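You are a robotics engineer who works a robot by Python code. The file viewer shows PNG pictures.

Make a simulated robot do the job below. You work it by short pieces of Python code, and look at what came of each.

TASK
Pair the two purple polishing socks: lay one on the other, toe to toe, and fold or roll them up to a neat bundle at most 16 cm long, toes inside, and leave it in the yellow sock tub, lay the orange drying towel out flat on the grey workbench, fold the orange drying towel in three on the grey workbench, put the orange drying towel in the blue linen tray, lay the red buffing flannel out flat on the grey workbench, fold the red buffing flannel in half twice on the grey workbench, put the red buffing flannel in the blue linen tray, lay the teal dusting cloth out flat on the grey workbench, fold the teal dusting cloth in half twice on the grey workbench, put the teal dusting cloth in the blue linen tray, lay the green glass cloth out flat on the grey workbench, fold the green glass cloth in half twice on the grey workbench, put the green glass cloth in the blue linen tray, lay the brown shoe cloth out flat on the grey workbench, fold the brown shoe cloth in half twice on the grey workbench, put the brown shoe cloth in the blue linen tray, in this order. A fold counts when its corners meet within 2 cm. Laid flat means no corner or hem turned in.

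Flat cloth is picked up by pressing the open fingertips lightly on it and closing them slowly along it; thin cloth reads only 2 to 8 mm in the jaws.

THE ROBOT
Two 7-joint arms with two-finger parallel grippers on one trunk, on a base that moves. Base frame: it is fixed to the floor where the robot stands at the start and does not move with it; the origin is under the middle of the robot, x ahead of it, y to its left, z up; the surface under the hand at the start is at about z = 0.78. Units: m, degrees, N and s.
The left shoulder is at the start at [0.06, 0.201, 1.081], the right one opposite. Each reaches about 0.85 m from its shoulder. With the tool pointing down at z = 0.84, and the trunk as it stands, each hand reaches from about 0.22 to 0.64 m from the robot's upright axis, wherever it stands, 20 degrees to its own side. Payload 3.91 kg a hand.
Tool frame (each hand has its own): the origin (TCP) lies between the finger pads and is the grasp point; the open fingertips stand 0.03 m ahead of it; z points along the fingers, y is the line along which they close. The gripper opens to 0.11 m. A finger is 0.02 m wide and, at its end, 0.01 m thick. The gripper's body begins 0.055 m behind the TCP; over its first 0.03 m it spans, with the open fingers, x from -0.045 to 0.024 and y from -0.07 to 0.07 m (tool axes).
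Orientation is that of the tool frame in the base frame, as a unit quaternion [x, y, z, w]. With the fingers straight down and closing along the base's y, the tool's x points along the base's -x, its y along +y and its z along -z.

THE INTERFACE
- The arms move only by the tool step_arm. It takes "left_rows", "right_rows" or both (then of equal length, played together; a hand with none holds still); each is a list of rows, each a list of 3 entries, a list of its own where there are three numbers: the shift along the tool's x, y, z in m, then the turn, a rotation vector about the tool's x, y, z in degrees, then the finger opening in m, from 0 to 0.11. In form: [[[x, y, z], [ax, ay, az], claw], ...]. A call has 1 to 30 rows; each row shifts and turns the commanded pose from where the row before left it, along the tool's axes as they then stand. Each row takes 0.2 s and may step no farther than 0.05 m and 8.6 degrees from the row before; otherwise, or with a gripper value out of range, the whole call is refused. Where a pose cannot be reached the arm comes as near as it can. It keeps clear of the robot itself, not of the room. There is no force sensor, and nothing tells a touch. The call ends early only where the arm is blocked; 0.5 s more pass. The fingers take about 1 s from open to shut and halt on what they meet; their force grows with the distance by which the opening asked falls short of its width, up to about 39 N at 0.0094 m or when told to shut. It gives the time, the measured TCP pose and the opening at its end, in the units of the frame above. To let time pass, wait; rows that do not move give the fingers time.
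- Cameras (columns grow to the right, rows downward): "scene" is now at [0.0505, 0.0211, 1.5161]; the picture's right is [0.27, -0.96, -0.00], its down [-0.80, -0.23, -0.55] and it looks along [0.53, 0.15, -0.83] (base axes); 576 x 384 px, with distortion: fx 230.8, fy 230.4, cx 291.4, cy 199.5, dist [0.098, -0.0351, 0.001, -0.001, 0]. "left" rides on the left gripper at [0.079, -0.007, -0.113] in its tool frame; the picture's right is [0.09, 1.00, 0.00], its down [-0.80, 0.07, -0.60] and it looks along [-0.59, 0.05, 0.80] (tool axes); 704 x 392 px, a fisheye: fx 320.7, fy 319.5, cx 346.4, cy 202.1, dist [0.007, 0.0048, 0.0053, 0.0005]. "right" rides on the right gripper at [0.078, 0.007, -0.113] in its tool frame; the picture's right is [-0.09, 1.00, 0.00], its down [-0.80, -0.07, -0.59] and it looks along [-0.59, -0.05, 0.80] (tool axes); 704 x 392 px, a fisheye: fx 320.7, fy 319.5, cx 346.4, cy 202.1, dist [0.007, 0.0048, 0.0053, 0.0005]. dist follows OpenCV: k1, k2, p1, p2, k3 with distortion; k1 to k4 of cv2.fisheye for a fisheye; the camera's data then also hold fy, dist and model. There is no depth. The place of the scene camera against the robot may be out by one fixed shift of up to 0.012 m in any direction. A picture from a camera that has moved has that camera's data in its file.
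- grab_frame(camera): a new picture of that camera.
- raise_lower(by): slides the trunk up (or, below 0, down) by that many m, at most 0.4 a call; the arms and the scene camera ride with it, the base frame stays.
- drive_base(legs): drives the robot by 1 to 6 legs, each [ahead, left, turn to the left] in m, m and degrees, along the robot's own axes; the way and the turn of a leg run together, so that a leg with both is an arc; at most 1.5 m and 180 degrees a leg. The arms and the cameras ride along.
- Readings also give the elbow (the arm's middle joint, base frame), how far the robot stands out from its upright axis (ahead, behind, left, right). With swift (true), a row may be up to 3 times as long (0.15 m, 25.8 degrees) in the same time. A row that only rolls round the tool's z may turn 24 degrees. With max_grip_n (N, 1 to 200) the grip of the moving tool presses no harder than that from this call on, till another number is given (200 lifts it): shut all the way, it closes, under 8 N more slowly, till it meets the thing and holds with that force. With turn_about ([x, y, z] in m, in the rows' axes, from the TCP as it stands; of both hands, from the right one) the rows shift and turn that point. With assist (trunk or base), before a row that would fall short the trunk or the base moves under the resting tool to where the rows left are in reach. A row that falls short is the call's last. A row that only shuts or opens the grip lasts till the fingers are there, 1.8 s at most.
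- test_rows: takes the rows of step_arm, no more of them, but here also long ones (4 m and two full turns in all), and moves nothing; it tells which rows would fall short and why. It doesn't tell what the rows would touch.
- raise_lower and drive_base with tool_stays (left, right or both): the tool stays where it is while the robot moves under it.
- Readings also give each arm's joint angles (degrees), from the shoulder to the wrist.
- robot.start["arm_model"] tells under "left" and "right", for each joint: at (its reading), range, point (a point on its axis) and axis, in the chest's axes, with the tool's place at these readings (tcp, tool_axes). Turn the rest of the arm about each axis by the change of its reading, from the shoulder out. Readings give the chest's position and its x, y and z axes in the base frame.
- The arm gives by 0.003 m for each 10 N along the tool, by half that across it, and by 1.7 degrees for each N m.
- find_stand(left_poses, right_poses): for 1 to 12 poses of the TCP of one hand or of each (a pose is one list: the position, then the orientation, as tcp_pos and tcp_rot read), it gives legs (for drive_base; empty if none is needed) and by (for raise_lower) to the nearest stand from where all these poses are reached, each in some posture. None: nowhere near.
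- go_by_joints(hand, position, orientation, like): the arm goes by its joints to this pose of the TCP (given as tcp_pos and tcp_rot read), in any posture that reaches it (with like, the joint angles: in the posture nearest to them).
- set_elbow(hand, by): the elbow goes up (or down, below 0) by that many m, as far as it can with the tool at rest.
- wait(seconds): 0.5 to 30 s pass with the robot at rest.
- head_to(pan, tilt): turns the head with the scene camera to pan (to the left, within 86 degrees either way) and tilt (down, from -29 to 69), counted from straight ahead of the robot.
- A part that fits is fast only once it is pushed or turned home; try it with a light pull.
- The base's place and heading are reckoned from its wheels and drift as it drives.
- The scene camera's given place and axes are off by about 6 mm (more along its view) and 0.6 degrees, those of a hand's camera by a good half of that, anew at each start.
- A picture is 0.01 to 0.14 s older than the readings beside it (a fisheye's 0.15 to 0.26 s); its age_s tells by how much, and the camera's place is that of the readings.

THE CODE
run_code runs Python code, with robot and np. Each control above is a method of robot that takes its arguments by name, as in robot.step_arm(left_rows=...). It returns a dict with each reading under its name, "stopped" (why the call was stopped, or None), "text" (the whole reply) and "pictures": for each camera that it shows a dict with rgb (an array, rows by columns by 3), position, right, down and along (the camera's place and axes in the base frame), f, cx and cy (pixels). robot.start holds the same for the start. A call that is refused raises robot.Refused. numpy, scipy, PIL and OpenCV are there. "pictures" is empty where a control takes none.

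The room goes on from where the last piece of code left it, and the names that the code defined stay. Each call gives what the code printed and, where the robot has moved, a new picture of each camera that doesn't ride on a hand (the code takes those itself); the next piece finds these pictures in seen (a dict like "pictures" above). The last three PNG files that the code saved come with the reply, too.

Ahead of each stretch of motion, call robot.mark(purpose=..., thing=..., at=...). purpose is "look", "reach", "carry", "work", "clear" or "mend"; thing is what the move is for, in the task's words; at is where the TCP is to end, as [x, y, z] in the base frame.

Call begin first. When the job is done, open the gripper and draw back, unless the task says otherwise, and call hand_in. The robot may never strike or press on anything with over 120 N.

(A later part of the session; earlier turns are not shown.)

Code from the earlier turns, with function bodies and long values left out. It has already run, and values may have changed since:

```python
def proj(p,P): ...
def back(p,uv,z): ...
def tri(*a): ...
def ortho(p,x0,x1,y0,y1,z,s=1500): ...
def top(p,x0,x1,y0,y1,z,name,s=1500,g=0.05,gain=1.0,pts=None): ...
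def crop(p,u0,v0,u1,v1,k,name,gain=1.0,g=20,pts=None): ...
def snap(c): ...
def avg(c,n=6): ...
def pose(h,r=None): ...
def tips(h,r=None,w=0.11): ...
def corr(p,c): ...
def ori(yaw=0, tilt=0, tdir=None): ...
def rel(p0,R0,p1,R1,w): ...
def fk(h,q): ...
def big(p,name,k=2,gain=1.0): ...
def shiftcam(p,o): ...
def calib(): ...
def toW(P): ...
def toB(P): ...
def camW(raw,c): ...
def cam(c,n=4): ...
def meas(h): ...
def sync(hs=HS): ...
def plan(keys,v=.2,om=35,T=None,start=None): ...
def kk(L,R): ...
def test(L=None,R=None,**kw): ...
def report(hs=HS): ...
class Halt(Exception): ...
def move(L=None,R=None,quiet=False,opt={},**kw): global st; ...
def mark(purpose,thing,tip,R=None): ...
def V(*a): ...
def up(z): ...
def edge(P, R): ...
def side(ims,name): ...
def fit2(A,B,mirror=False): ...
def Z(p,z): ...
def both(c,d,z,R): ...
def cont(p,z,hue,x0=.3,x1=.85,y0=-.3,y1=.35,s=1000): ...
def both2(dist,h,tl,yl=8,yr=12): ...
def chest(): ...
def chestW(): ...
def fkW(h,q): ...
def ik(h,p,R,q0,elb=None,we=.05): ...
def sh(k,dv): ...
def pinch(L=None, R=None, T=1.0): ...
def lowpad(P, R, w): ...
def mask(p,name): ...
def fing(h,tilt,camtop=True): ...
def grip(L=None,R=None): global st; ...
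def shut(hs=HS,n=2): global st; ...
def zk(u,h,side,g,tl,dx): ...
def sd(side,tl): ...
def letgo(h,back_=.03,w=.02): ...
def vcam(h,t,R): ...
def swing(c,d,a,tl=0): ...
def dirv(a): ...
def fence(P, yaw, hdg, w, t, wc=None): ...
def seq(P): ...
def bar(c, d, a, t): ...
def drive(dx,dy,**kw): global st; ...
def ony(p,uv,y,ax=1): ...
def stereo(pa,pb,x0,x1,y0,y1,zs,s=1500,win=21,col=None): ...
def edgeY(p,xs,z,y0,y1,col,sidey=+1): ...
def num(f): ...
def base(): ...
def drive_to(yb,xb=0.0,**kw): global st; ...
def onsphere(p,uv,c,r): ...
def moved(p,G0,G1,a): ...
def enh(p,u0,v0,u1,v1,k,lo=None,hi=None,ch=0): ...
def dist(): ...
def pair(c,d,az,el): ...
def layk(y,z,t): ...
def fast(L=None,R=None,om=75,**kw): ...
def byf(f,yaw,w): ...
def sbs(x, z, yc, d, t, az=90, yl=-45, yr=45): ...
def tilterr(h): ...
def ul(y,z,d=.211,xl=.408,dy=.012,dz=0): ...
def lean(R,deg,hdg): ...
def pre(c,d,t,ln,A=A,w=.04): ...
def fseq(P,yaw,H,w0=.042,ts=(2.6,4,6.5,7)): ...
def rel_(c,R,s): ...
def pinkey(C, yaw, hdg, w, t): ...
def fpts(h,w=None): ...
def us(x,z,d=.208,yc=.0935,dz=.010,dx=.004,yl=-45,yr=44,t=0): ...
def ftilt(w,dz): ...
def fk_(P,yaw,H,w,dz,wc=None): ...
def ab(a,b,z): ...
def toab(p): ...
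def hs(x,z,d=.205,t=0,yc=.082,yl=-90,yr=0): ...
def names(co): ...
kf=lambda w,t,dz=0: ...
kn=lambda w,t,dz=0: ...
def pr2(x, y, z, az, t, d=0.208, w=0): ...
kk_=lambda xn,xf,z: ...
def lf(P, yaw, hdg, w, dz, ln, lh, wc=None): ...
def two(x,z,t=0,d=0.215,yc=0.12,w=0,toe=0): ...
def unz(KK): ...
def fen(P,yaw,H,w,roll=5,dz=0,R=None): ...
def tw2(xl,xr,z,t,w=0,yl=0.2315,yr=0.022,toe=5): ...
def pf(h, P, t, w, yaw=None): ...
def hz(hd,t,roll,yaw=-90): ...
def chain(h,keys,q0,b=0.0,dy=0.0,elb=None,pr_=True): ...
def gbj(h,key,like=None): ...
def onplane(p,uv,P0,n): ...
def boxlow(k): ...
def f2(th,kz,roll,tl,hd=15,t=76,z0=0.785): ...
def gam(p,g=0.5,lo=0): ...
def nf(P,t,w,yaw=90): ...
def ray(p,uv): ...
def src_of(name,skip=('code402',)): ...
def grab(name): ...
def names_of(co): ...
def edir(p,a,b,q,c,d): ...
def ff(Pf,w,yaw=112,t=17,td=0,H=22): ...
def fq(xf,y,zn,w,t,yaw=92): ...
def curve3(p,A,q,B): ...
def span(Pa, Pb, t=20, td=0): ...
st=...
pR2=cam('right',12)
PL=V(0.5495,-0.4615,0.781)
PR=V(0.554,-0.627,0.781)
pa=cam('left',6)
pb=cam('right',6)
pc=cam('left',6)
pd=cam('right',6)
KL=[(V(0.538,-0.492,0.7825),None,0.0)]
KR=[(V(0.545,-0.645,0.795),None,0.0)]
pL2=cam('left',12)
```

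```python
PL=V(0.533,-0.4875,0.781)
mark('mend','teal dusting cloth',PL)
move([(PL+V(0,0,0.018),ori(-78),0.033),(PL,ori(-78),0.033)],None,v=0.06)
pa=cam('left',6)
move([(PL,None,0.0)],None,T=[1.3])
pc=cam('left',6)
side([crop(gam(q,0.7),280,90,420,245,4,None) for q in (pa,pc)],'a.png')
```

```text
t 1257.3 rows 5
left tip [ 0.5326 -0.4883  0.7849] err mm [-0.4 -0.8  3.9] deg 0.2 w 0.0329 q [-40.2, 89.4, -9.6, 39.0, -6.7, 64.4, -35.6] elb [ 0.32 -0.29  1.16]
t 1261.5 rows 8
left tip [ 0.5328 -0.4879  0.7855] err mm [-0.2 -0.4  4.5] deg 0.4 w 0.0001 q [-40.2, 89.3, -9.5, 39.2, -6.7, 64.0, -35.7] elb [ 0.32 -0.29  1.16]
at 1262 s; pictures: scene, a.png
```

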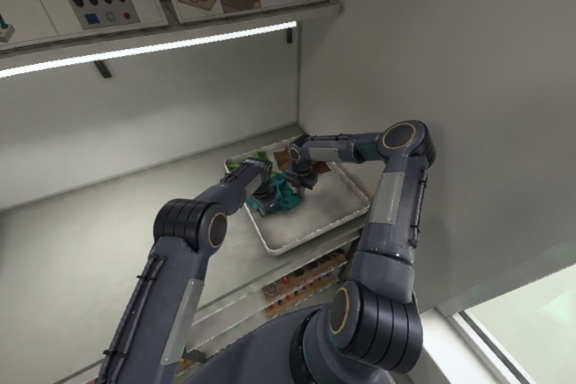

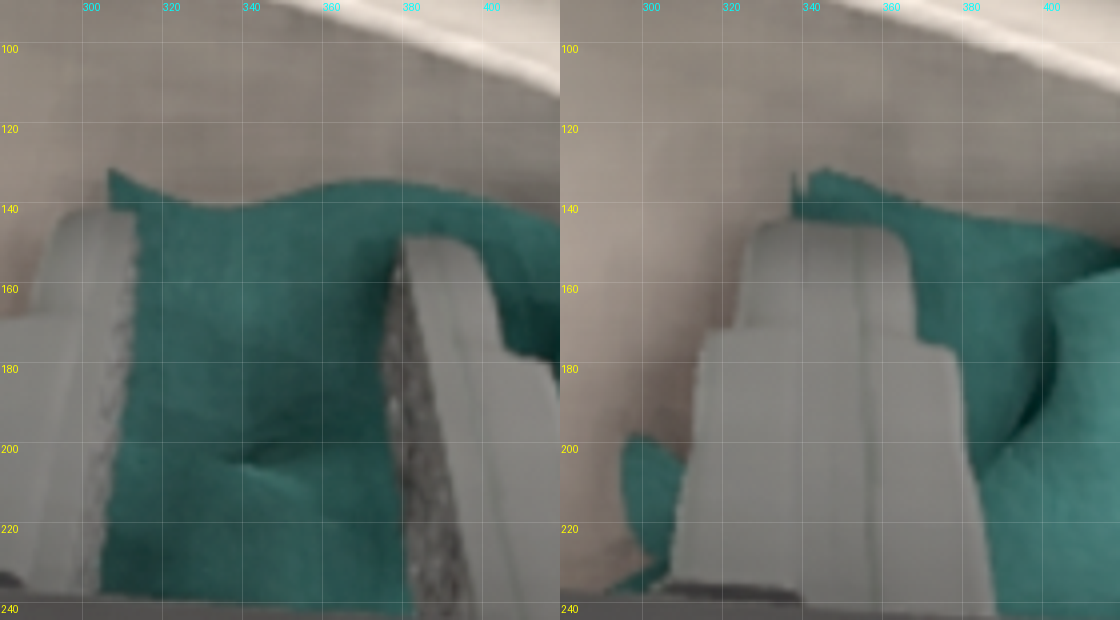

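```python
mark('carry','teal dusting cloth',V(0.52,-0.475,0.82))
move([(V(0.525,-0.478,0.818),None,0.0)],[(V(0.535,-0.65,0.818),ori(115),0.0)],v=0.06)
pc=cam('left',6); pd=cam('right',6)
side([crop(gam(q,0.7),260,70,440,245,3,None) for q in (pc,pd)],'a.png')
ps=cam('scene',10); crop(ps,215,140,345,240,8,'b.png',gain=1.3,g=0)
```

```text
t 1263.0 rows 5
left tip [ 0.523  -0.477   0.8187] err mm [-2.   1.   0.7] deg 0.3 w 0.0001 q [-41.4, 82.9, -9.4, 46.5, -6.9, 63.4, -35.4] elb [ 0.32 -0.29  1.19]
right tip [ 0.5333 -0.6514  0.818 ] err mm [-1.7 -1.4  0. ] deg 0.2 w 0.0012 q [42.2, 54.4, 40.2, 81.5, -60.7, 62.4, -96.9] elb [ 0.27 -0.73  1.2 ]
at 1263 s; pictures: scene, a.png, b.png
```

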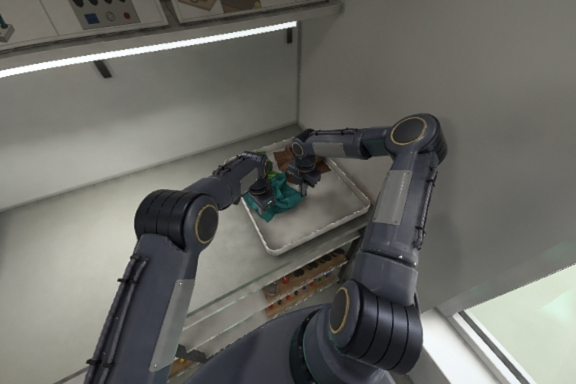

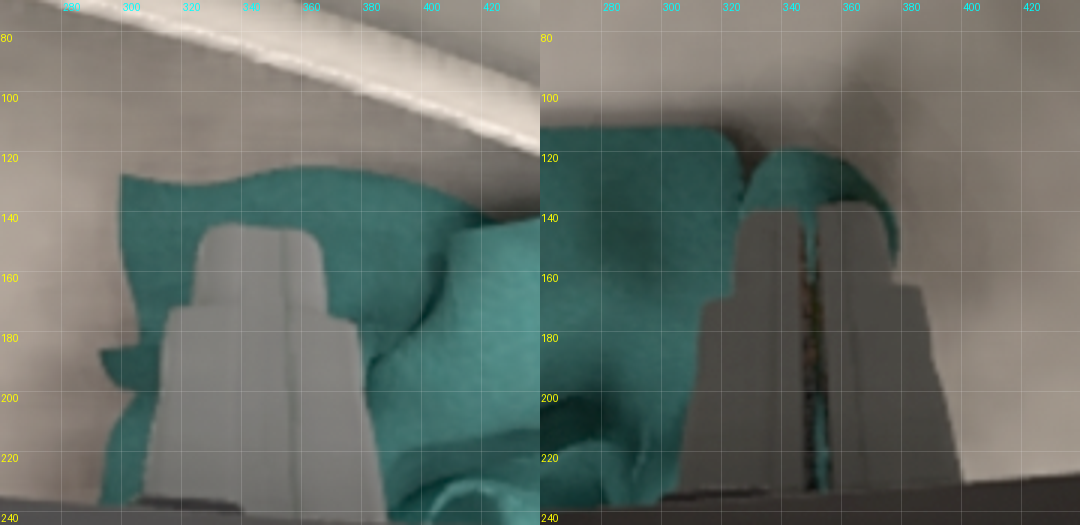

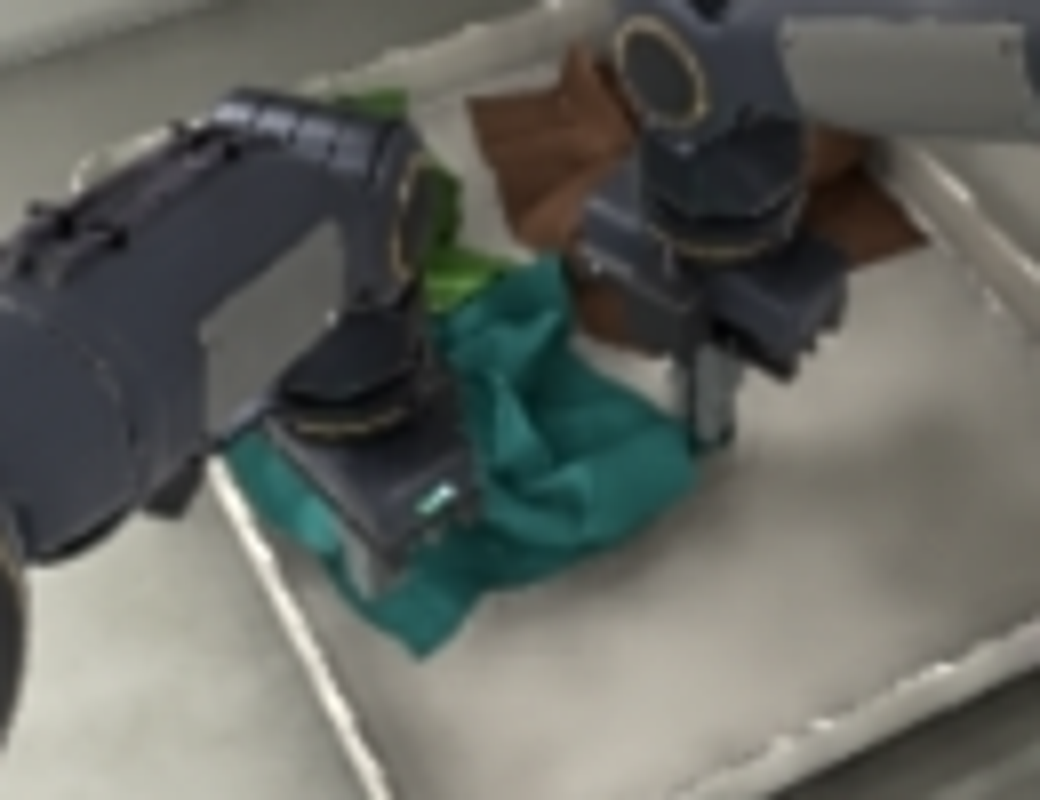

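```python
pc=cam('left',16)
top(gam(pc,0.7),0.48,0.60,-0.55,-0.43,0.786,'c.png',s=6000,g=0.01)
print(tri((pL2,(305,121)),(pc,(300,128))))
```

```text
(array([ 0.4942, -0.5303,  0.6676]), [0.0029, 0.0029])
at 1263 s; pictures: c.png
```

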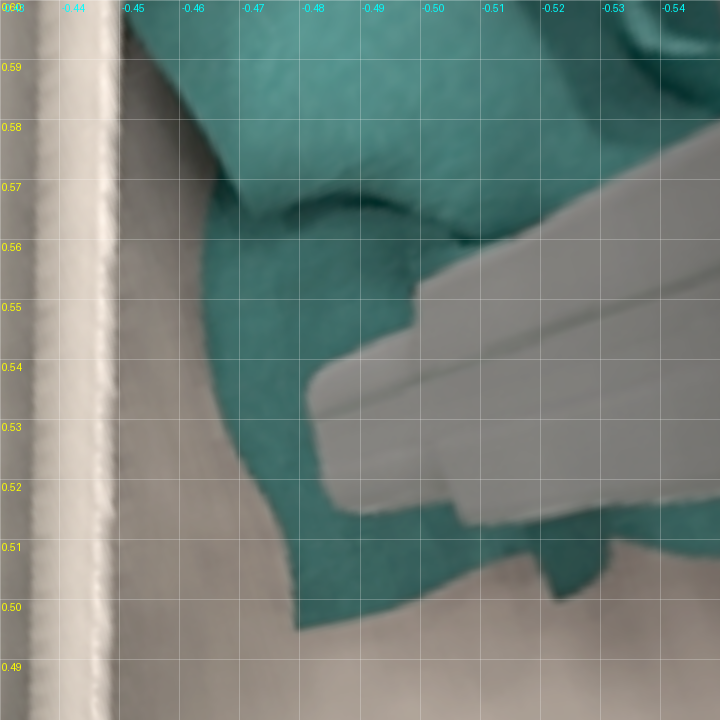

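```python
PL=V(0.5255,-0.486,0.783)
mark('mend','teal dusting cloth',PL)
move([(PL+V(0,0,0.016),ori(-77),0.046),(PL,ori(-77),0.046)],None,v=0.05,T=[0.7,0.3])
pa=cam('left',6)
move([(PL,None,0.026)],None,T=[0.8])
pc=cam('left',6)
side([crop(gam(q,0.7),280,90,420,245,4,None) for q in (pa,pc)],'a.png')
```

```text
t 1264.7 rows 7
left tip [ 0.525  -0.4854  0.785 ] err mm [-0.5  0.6  2. ] deg 0.2 w 0.0455 q [-40.8, 88.2, -9.4, 41.9, -6.8, 63.1, -34.2] elb [ 0.32 -0.29  1.16]
t 1277.5 rows 6
left tip [ 0.5249 -0.4856  0.785 ] err mm [-0.6  0.4  2. ] deg 0.3 w 0.0261 q [-40.7, 88.2, -9.4, 41.8, -6.8, 63.1, -34.2] elb [ 0.32 -0.3   1.16]
at 1278 s; pictures: scene, a.png
```

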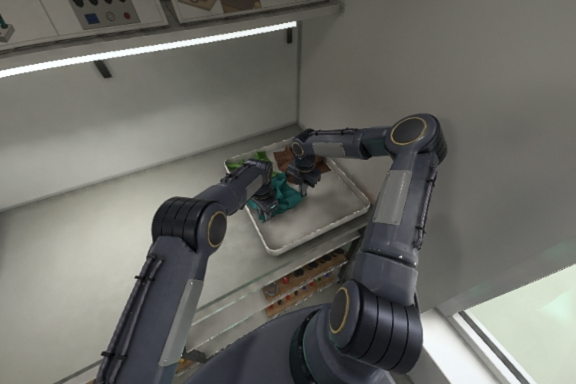

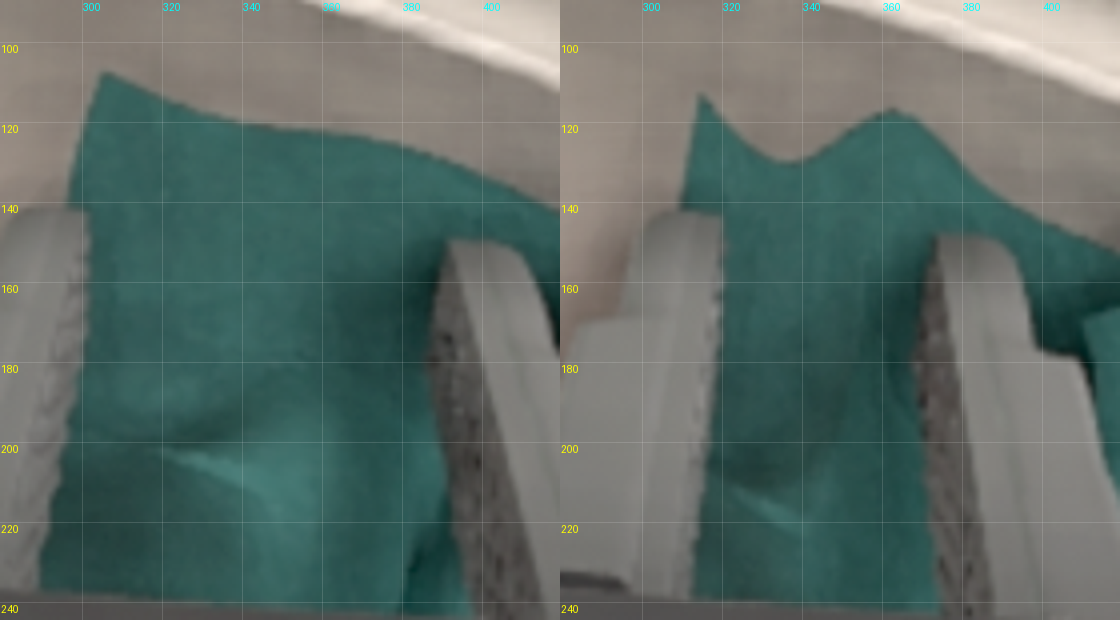

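```python
move([(PL,None,0.014)],None,T=[0.7])
pd=cam('left',12)
side([crop(gam(q,0.6),290,95,410,245,4.7,None) for q in (pc,pd)],'a.png')
```

```text
t 1284.5 rows 5
left tip [ 0.525  -0.4851  0.785 ] err mm [-0.5  0.9  2. ] deg 0.3 w 0.0139 q [-40.7, 88.1, -9.3, 41.9, -6.9, 63.1, -34.2] elb [ 0.32 -0.29  1.16]
at 1285 s; pictures: scene, a.png
```

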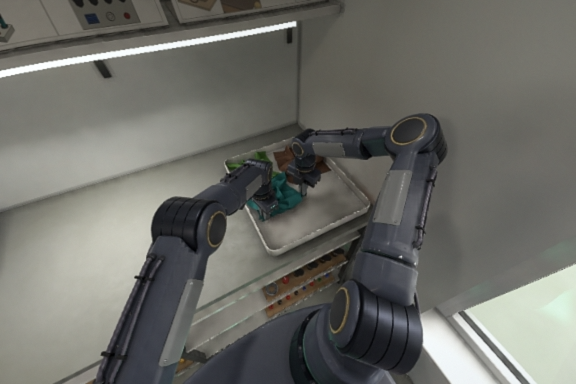

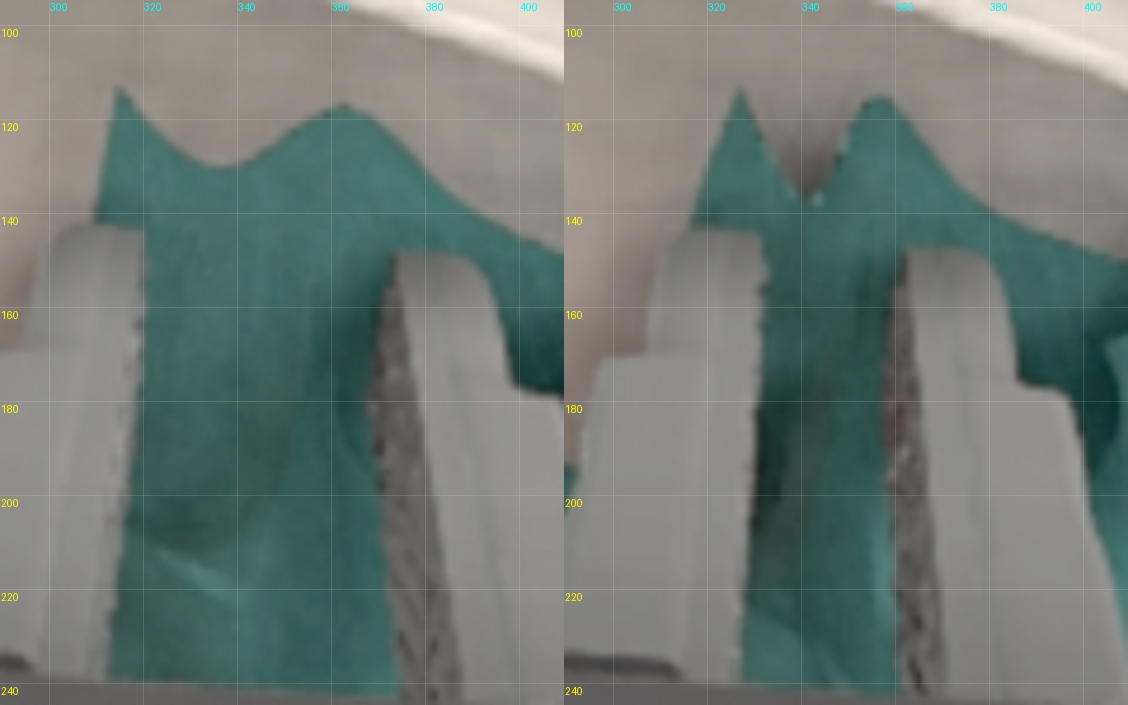

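```python
move([(PL,None,0.0)],None,T=[0.7])
mark('carry','teal dusting cloth',V(0.51,-0.465,0.84))
move([(V(0.515,-0.470,0.835),ori(-84),0.0)],[(V(0.52,-0.655,0.835),ori(100),0.0)],v=0.07)
pc=cam('left',6); pd=cam('right',6)
side([crop(gam(q,0.7),260,70,440,245,3,None) for q in (pc,pd)],'a.png')
ps=cam('scene',10); crop(ps,215,140,345,240,8,'b.png',gain=1.3,g=0)
```

```text
t 1286.5 rows 5
left tip [ 0.5245 -0.4849  0.7851] err mm [-1.   1.1  2.1] deg 0.2 w 0.0021 q [-40.7, 87.9, -9.2, 42.4, -6.8, 62.7, -34.2] elb [ 0.32 -0.29  1.16]
t 1288.1 rows 6
left tip [ 0.5133 -0.4689  0.8353] err mm [-1.7  1.1  0.3] deg 0.3 w 0.0021 q [-42.3, 79.0, -9.9, 51.6, -6.3, 62.7, -41.2] elb [ 0.31 -0.28  1.22]
right tip [ 0.5166 -0.6563  0.8357] err mm [-3.4 -1.3  0.7] deg 0.2 w 0.0012 q [42.9, 49.8, 38.8, 85.2, -57.6, 60.9, -83.1] elb [ 0.25 -0.74  1.22]
at 1288 s; pictures: scene, a.png, b.png
```

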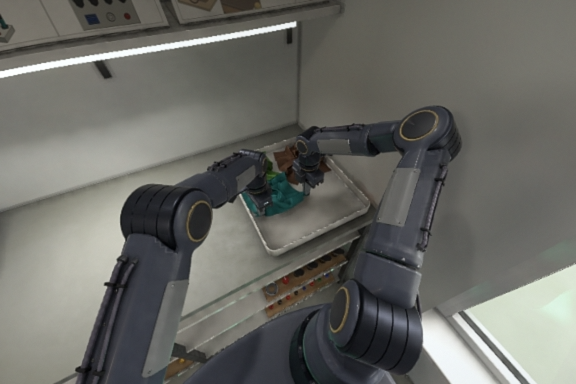

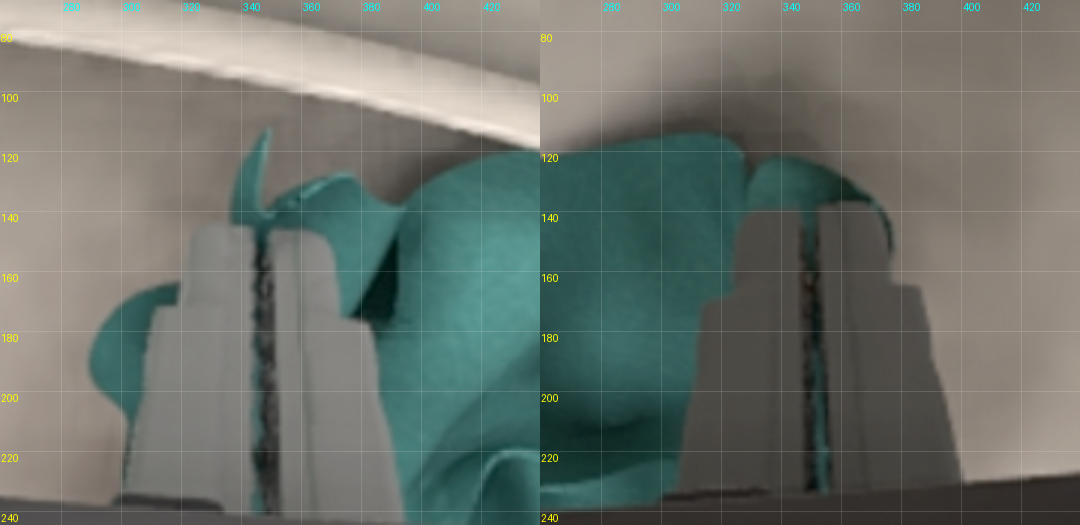

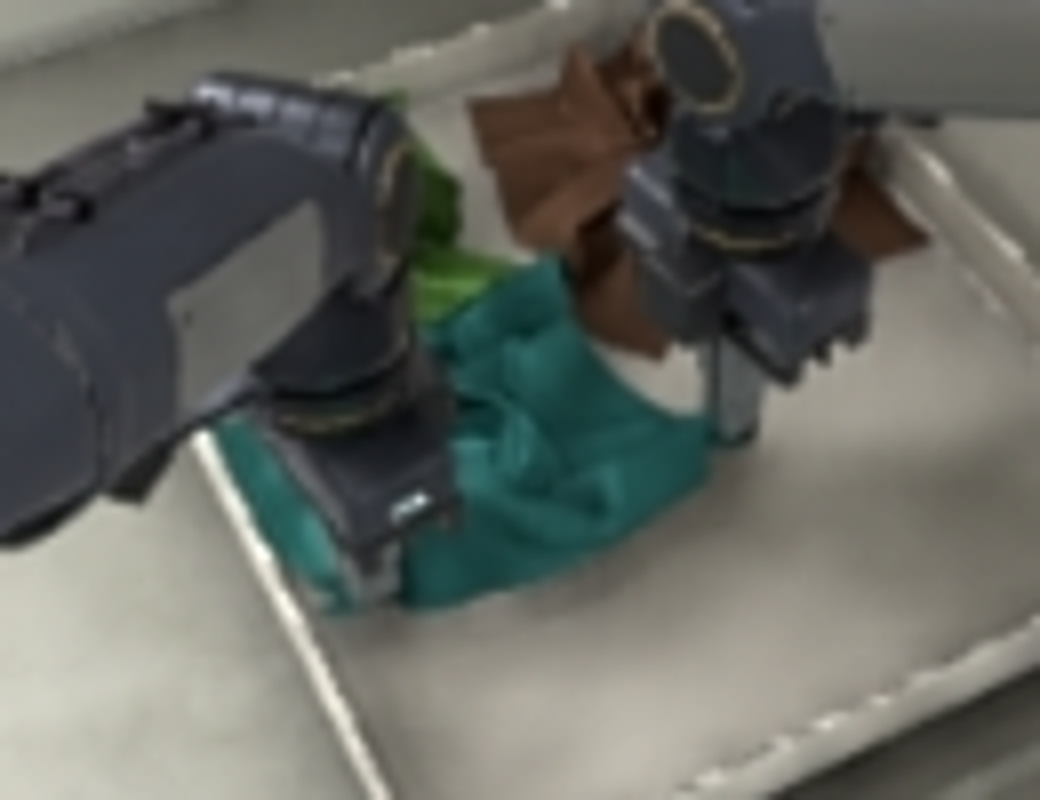

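```python
KK=[two(0.48,0.89,4,d=0.195,yc=-0.55),two(0.48,0.99,14,d=0.205,yc=-0.52),two(0.51,1.10,28,d=0.21,yc=-0.48),two(0.54,1.15,38,d=0.21,yc=-0.42)]
KL,KR=unz(KK)
mark('carry','teal dusting cloth',KR[-1][0],KR[-1][1])
if test(KL,KR,v=0.16,om=30): move(KL,KR,v=0.16,om=30)
print(st['stands out'])
ps=cam('scene',10); big(ps,'a.png',2)
pc=cam('left',6); pd=cam('right',6); big(pc,'b.png',1.2,gain=1.3); big(pd,'c.png',1.2,gain=1.3)
```

```text
test 14 every row is in reach
t 1291.6 rows 14
left tip [ 0.5395 -0.3123  1.1493] err mm [-0.5  2.7 -0.7] deg 0.1 w 0.0021 q [-60.5, 30.4, -27.2, 86.9, -31.7, 48.7, -40.2] elb [ 0.15 -0.13  1.4 ]
right tip [ 0.5391 -0.5275  1.1516] err mm [-0.9 -2.5  1.6] deg 0.3 w 0.0012 q [42.5, 9.7, 59.3, 99.9, -46.4, 47.9, -59.0] elb [ 0.11 -0.65  1.38]
[0.545, 0.287, 0.295, 0.428]
at 1294 s; pictures: scene, a.png, b.png, c.png
```

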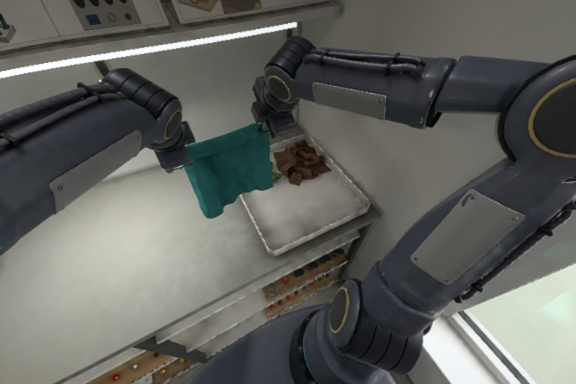

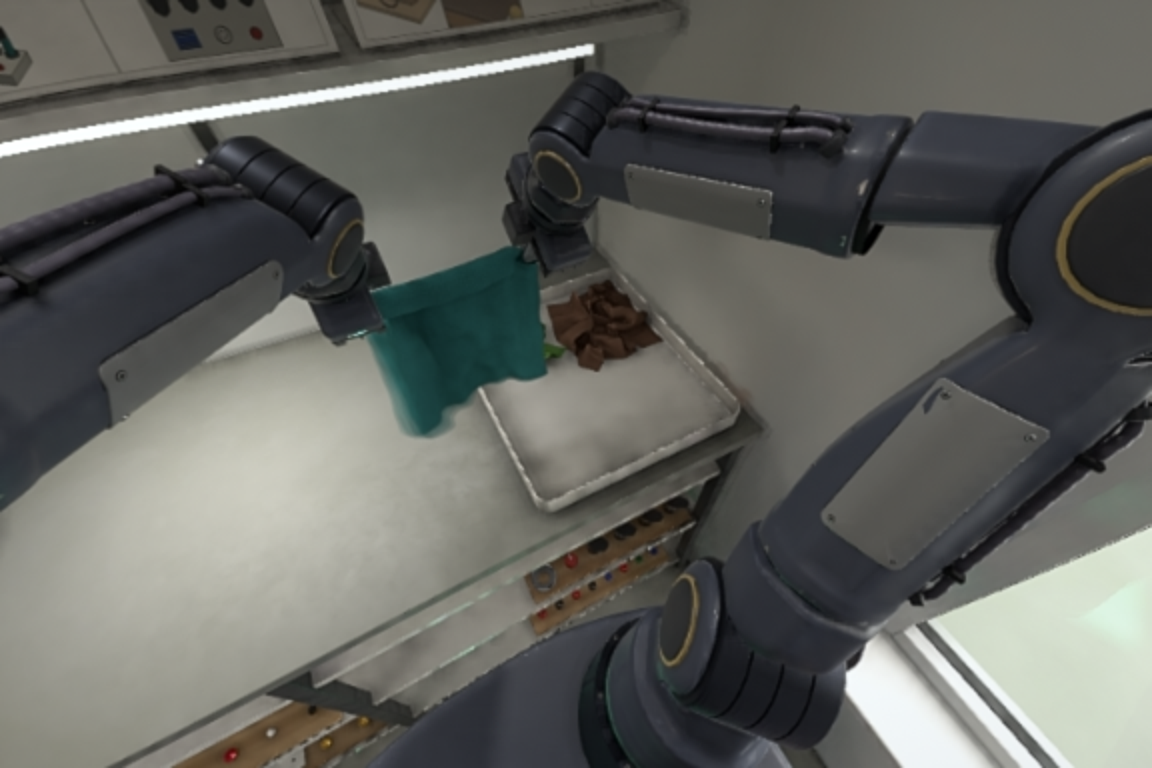

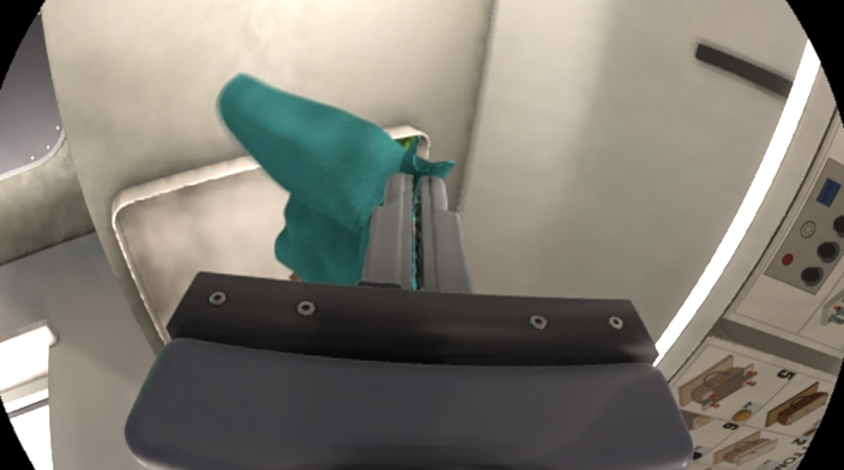

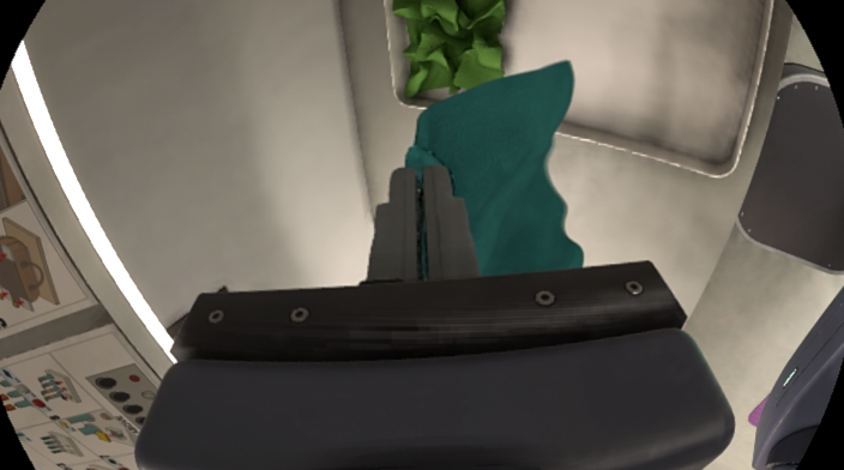

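```python
mark('carry','teal dusting cloth',V(0.45,-0.35,1.15))
st=robot.head_to(pan=0,tilt=54)
drive_to(-0.12,xb=-0.09); sync()
KK=[two(0.58,1.12,38,d=0.215,yc=-0.16),two(0.69,1.09,40,d=0.217,yc=-0.12)]
KL,KR=unz(KK)
mark('carry','teal dusting cloth',KR[-1][0],KR[-1][1])
if test(KL,KR,v=0.16,om=30): move(KL,KR,v=0.16,om=30)
```

```text
stopped None t 1296.9 base [-0.0934 -0.1235  0.4   ]
left tip [ 0.4453 -0.1428  1.1479] err mm [ 0.4  2.6 -0.6] deg 0.1 w 0.0021 q [-60.5, 30.5, -27.2, 87.0, -31.7, 48.6, -40.2] elb [0.05 0.04 1.41]
right tip [ 0.4458 -0.3574  1.1501] err mm [-1.  -2.5  1.5] deg 0.3 w 0.0012 q [42.4, 9.9, 59.3, 99.8, -46.5, 48.0, -59.1] elb [ 0.01 -0.48  1.38]
test 11 every row is in reach
t 1300.4 rows 11
left tip [ 0.6882 -0.0105  1.0914] err mm [-1.8  1.   1.4] deg 0.3 w 0.0021 q [-20.3, 55.5, -14.8, 42.8, -17.8, 47.5, -73.8] elb [0.23 0.05 1.29]
right tip [ 0.6887 -0.2252  1.092 ] err mm [-1.3  3.3  2. ] deg 0.4 w 0.0012 q [-0.8, 60.0, 44.0, 43.1, -75.2, 61.4, -56.9] elb [ 0.26 -0.38  1.24]
at 1300 s; pictures: scene
```

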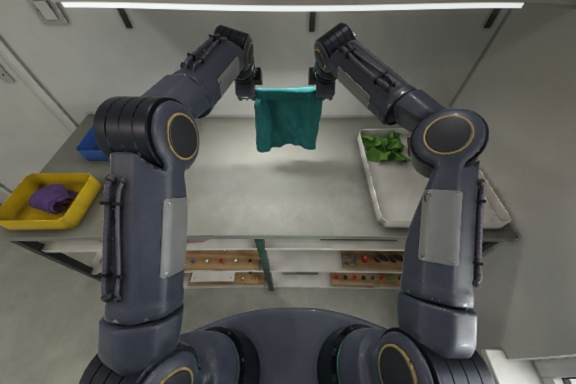

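```python
ps=cam('scene',10); crop(ps,200,50,400,220,5.5,'a.png',gain=1.2)
pc=cam('left',6); pd=cam('right',6); big(pc,'b.png',1.4,gain=1.3); big(pd,'c.png',1.4,gain=1.3)
```

```text
at 1304 s; pictures: a.png, b.png, c.png
```

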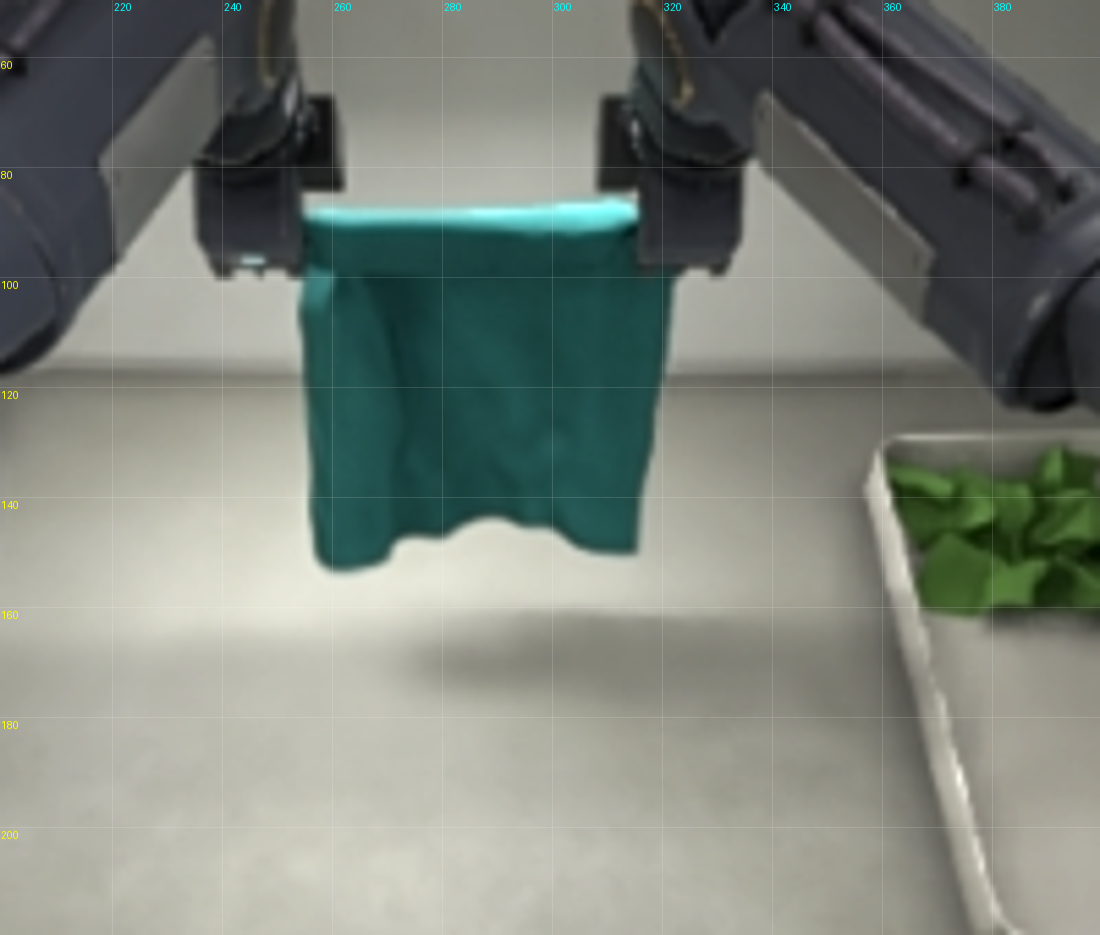

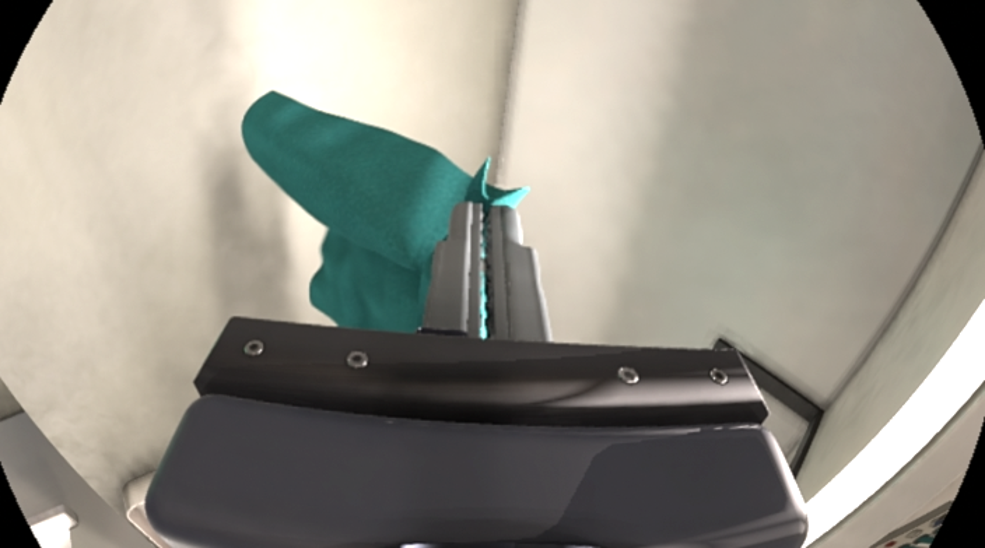

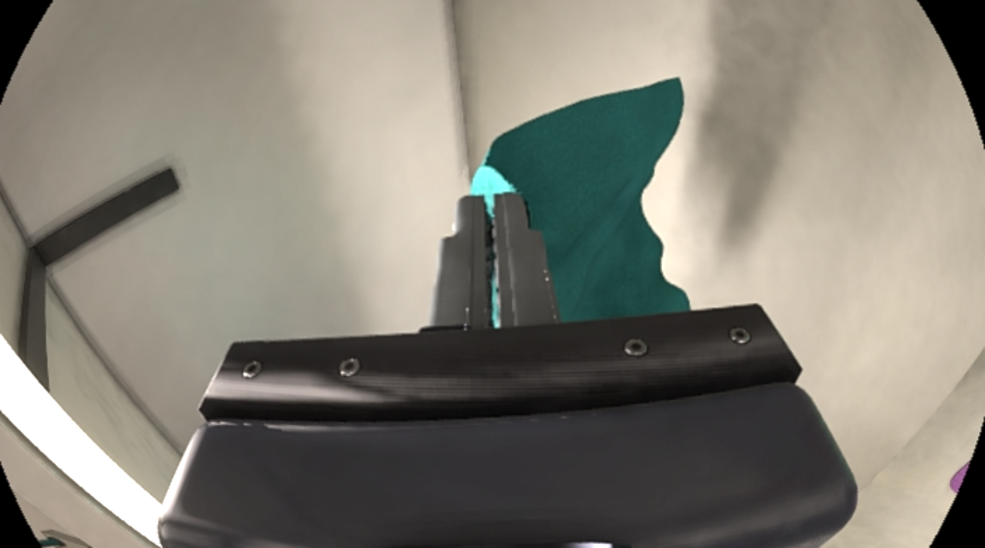

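```python
print('R bottom',tri((ps,(315.5,150)),(pd,(486,55.5))))
print('L bulge',tri((ps,(260,153)),(pc,(174,88))))
for uv in [(256,146),(256,150),(257,152)]: print('L corner',tri((ps,uv),(pc,(195,65))))
print('mid',tri((ps,(290,143.5)),(pd,(458,143))))
```

```text
R bottom (array([ 0.6979, -0.2351,  0.8376]), [0.001, 0.001])
L bulge (array([ 0.6508, -0.015 ,  0.8673]), [0.0018, 0.0018])
L corner (array([0.6739, 0.0038, 0.8796]), [0.002, 0.002])
L corner (array([0.6773, 0.0032, 0.8586]), [0.0022, 0.0022])
L corner (array([0.6807, 0.0008, 0.8452]), [0.0026, 0.0026])
mid (array([ 0.7155, -0.1288,  0.8597]), [0.0029, 0.0029])
at 1304 s; pictures: none, as the robot has not moved
```

```python
def two2(x,z,t=0,d=0.215,yc=-0.12,w=0,dx=0.0,toe=0):
    L,R=two(x,z,t,d,yc,w,toe); return (L[0]+V(dx/2,0,0),L[1],L[2]),(R[0]-V(dx/2,0,0),R[1],R[2])
KK=[two2(0.68,1.04,38,0.216),two2(0.625,0.985,34,0.216,dx=0.004),two2(0.555,0.915,28,0.216,dx=0.008),two2(0.49,0.852,20,0.216,dx=0.012),two2(0.44,0.812,14,0.216,dx=0.014),two2(0.41,0.797,10,0.216,dx=0.014)]
KL,KR=unz(KK)
mark('work','teal dusting cloth',KR[-1][0],KR[-1][1])
if test(KL,KR,v=0.13,om=30): move(KL,KR,v=0.13,om=30)
ps=cam('scene',10); top(ps,0.30,0.75,-0.35,0.10,0.78,'a.png',s=2200,g=0.05,gain=1.3)
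pc=cam('left',6); pd=cam('right',6); big(pc,'b.png',1.4,gain=1.3); big(pd,'c.png',1.4,gain=1.3)
```

```text
test 18 every row is in reach
t 1307.7 rows 18
left tip [ 0.4148 -0.0105  0.797 ] err mm [-2.2  1.5 -0. ] deg 0.2 w 0.0021 q [-23.1, 54.9, -18.0, 100.5, -19.6, 21.2, -60.8] elb [0.22 0.04 1.3 ]
right tip [ 0.4022 -0.226   0.7959] err mm [-0.8  2.  -1.1] deg 0.4 w 0.0012 q [14.5, 59.3, 33.6, 103.3, -82.3, 48.7, -17.7] elb [ 0.25 -0.45  1.22]
at 1308 s; pictures: scene, a.png, b.png, c.png
```

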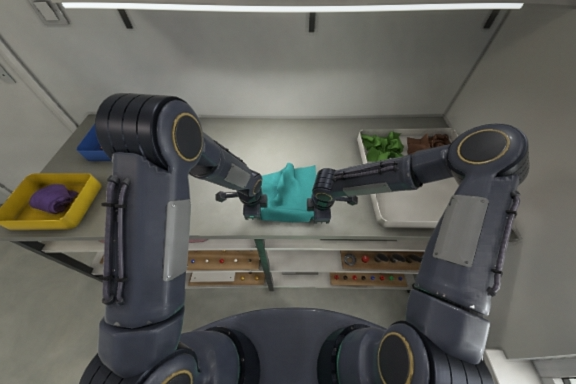

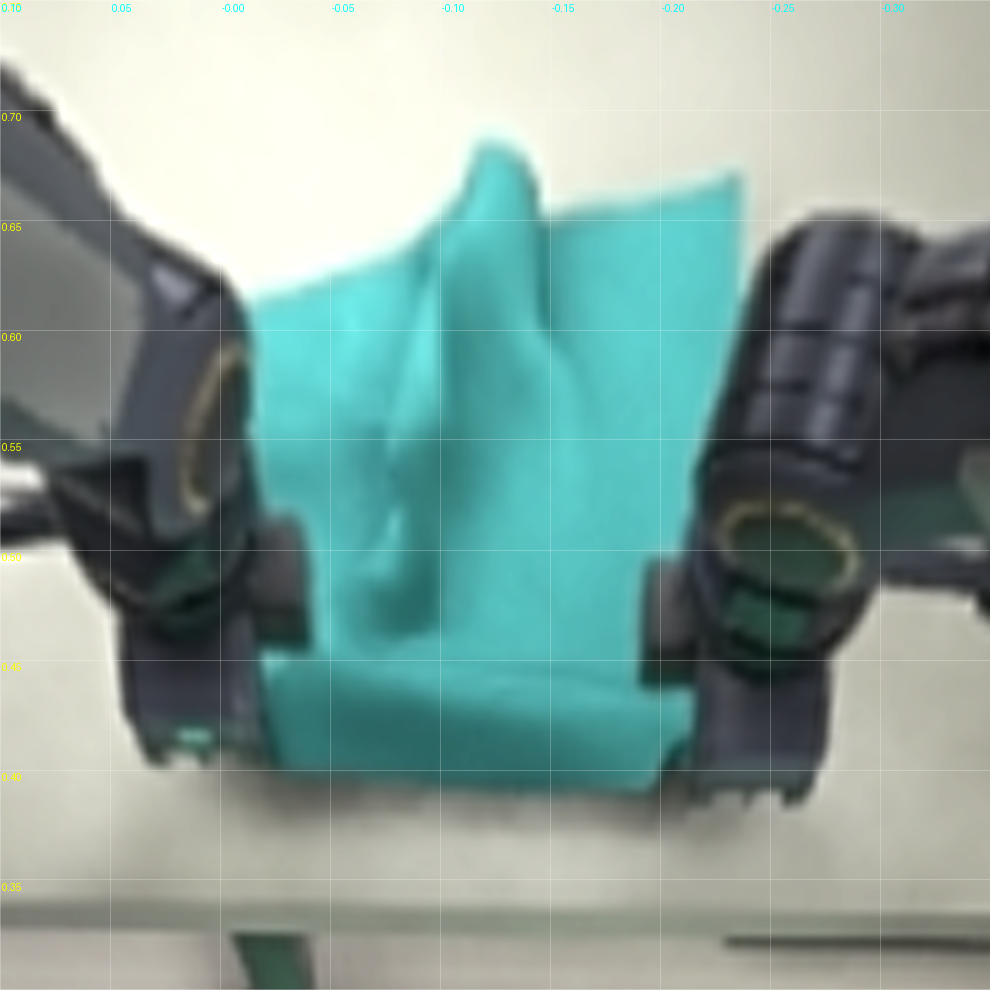

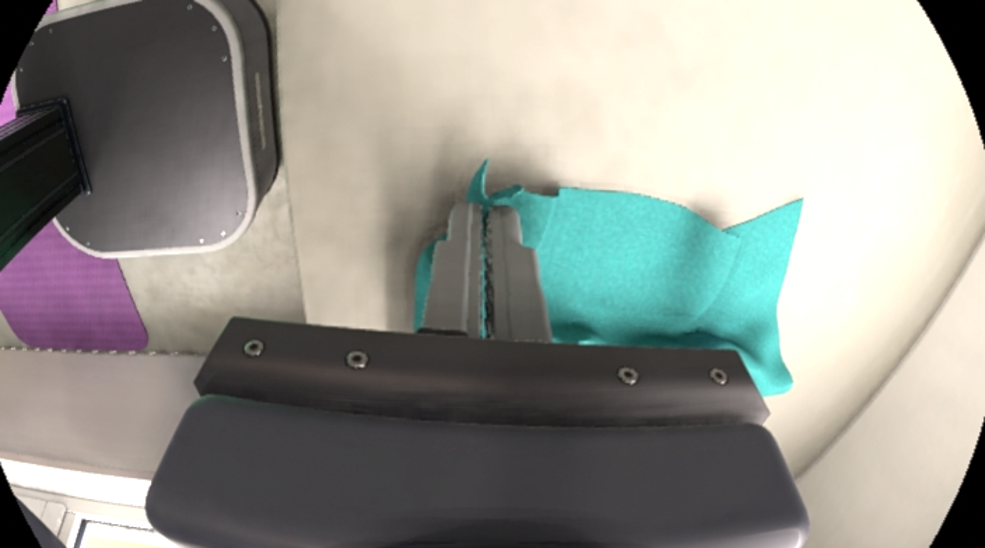

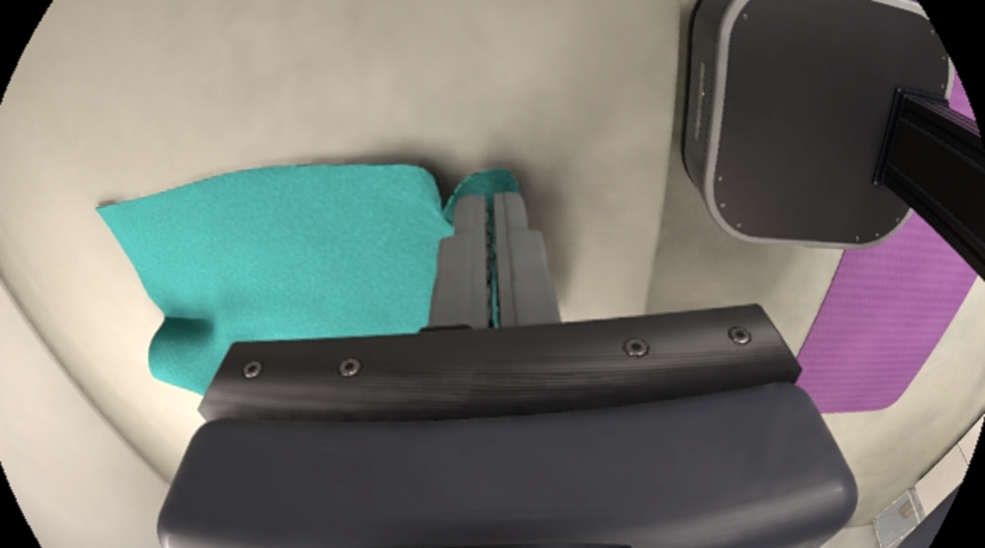

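```python
pc=cam('left',16); pd=cam('right',16)
side([top(gam(pc,1.5),0.36,0.72,-0.16,0.06,0.783,None,s=2500,g=0.02),top(gam(pd,1.5),0.36,0.72,-0.30,-0.08,0.783,None,s=2500,g=0.02)],'a.png')
crop(gam(pc,1.6),280,100,590,290,3.7,'b.png')
ps=cam('scene',24); crop(gam(ps,1.5),245,150,335,232,12,'c.png',g=0)
```

```text
at 1308 s; pictures: a.png, b.png, c.png
```

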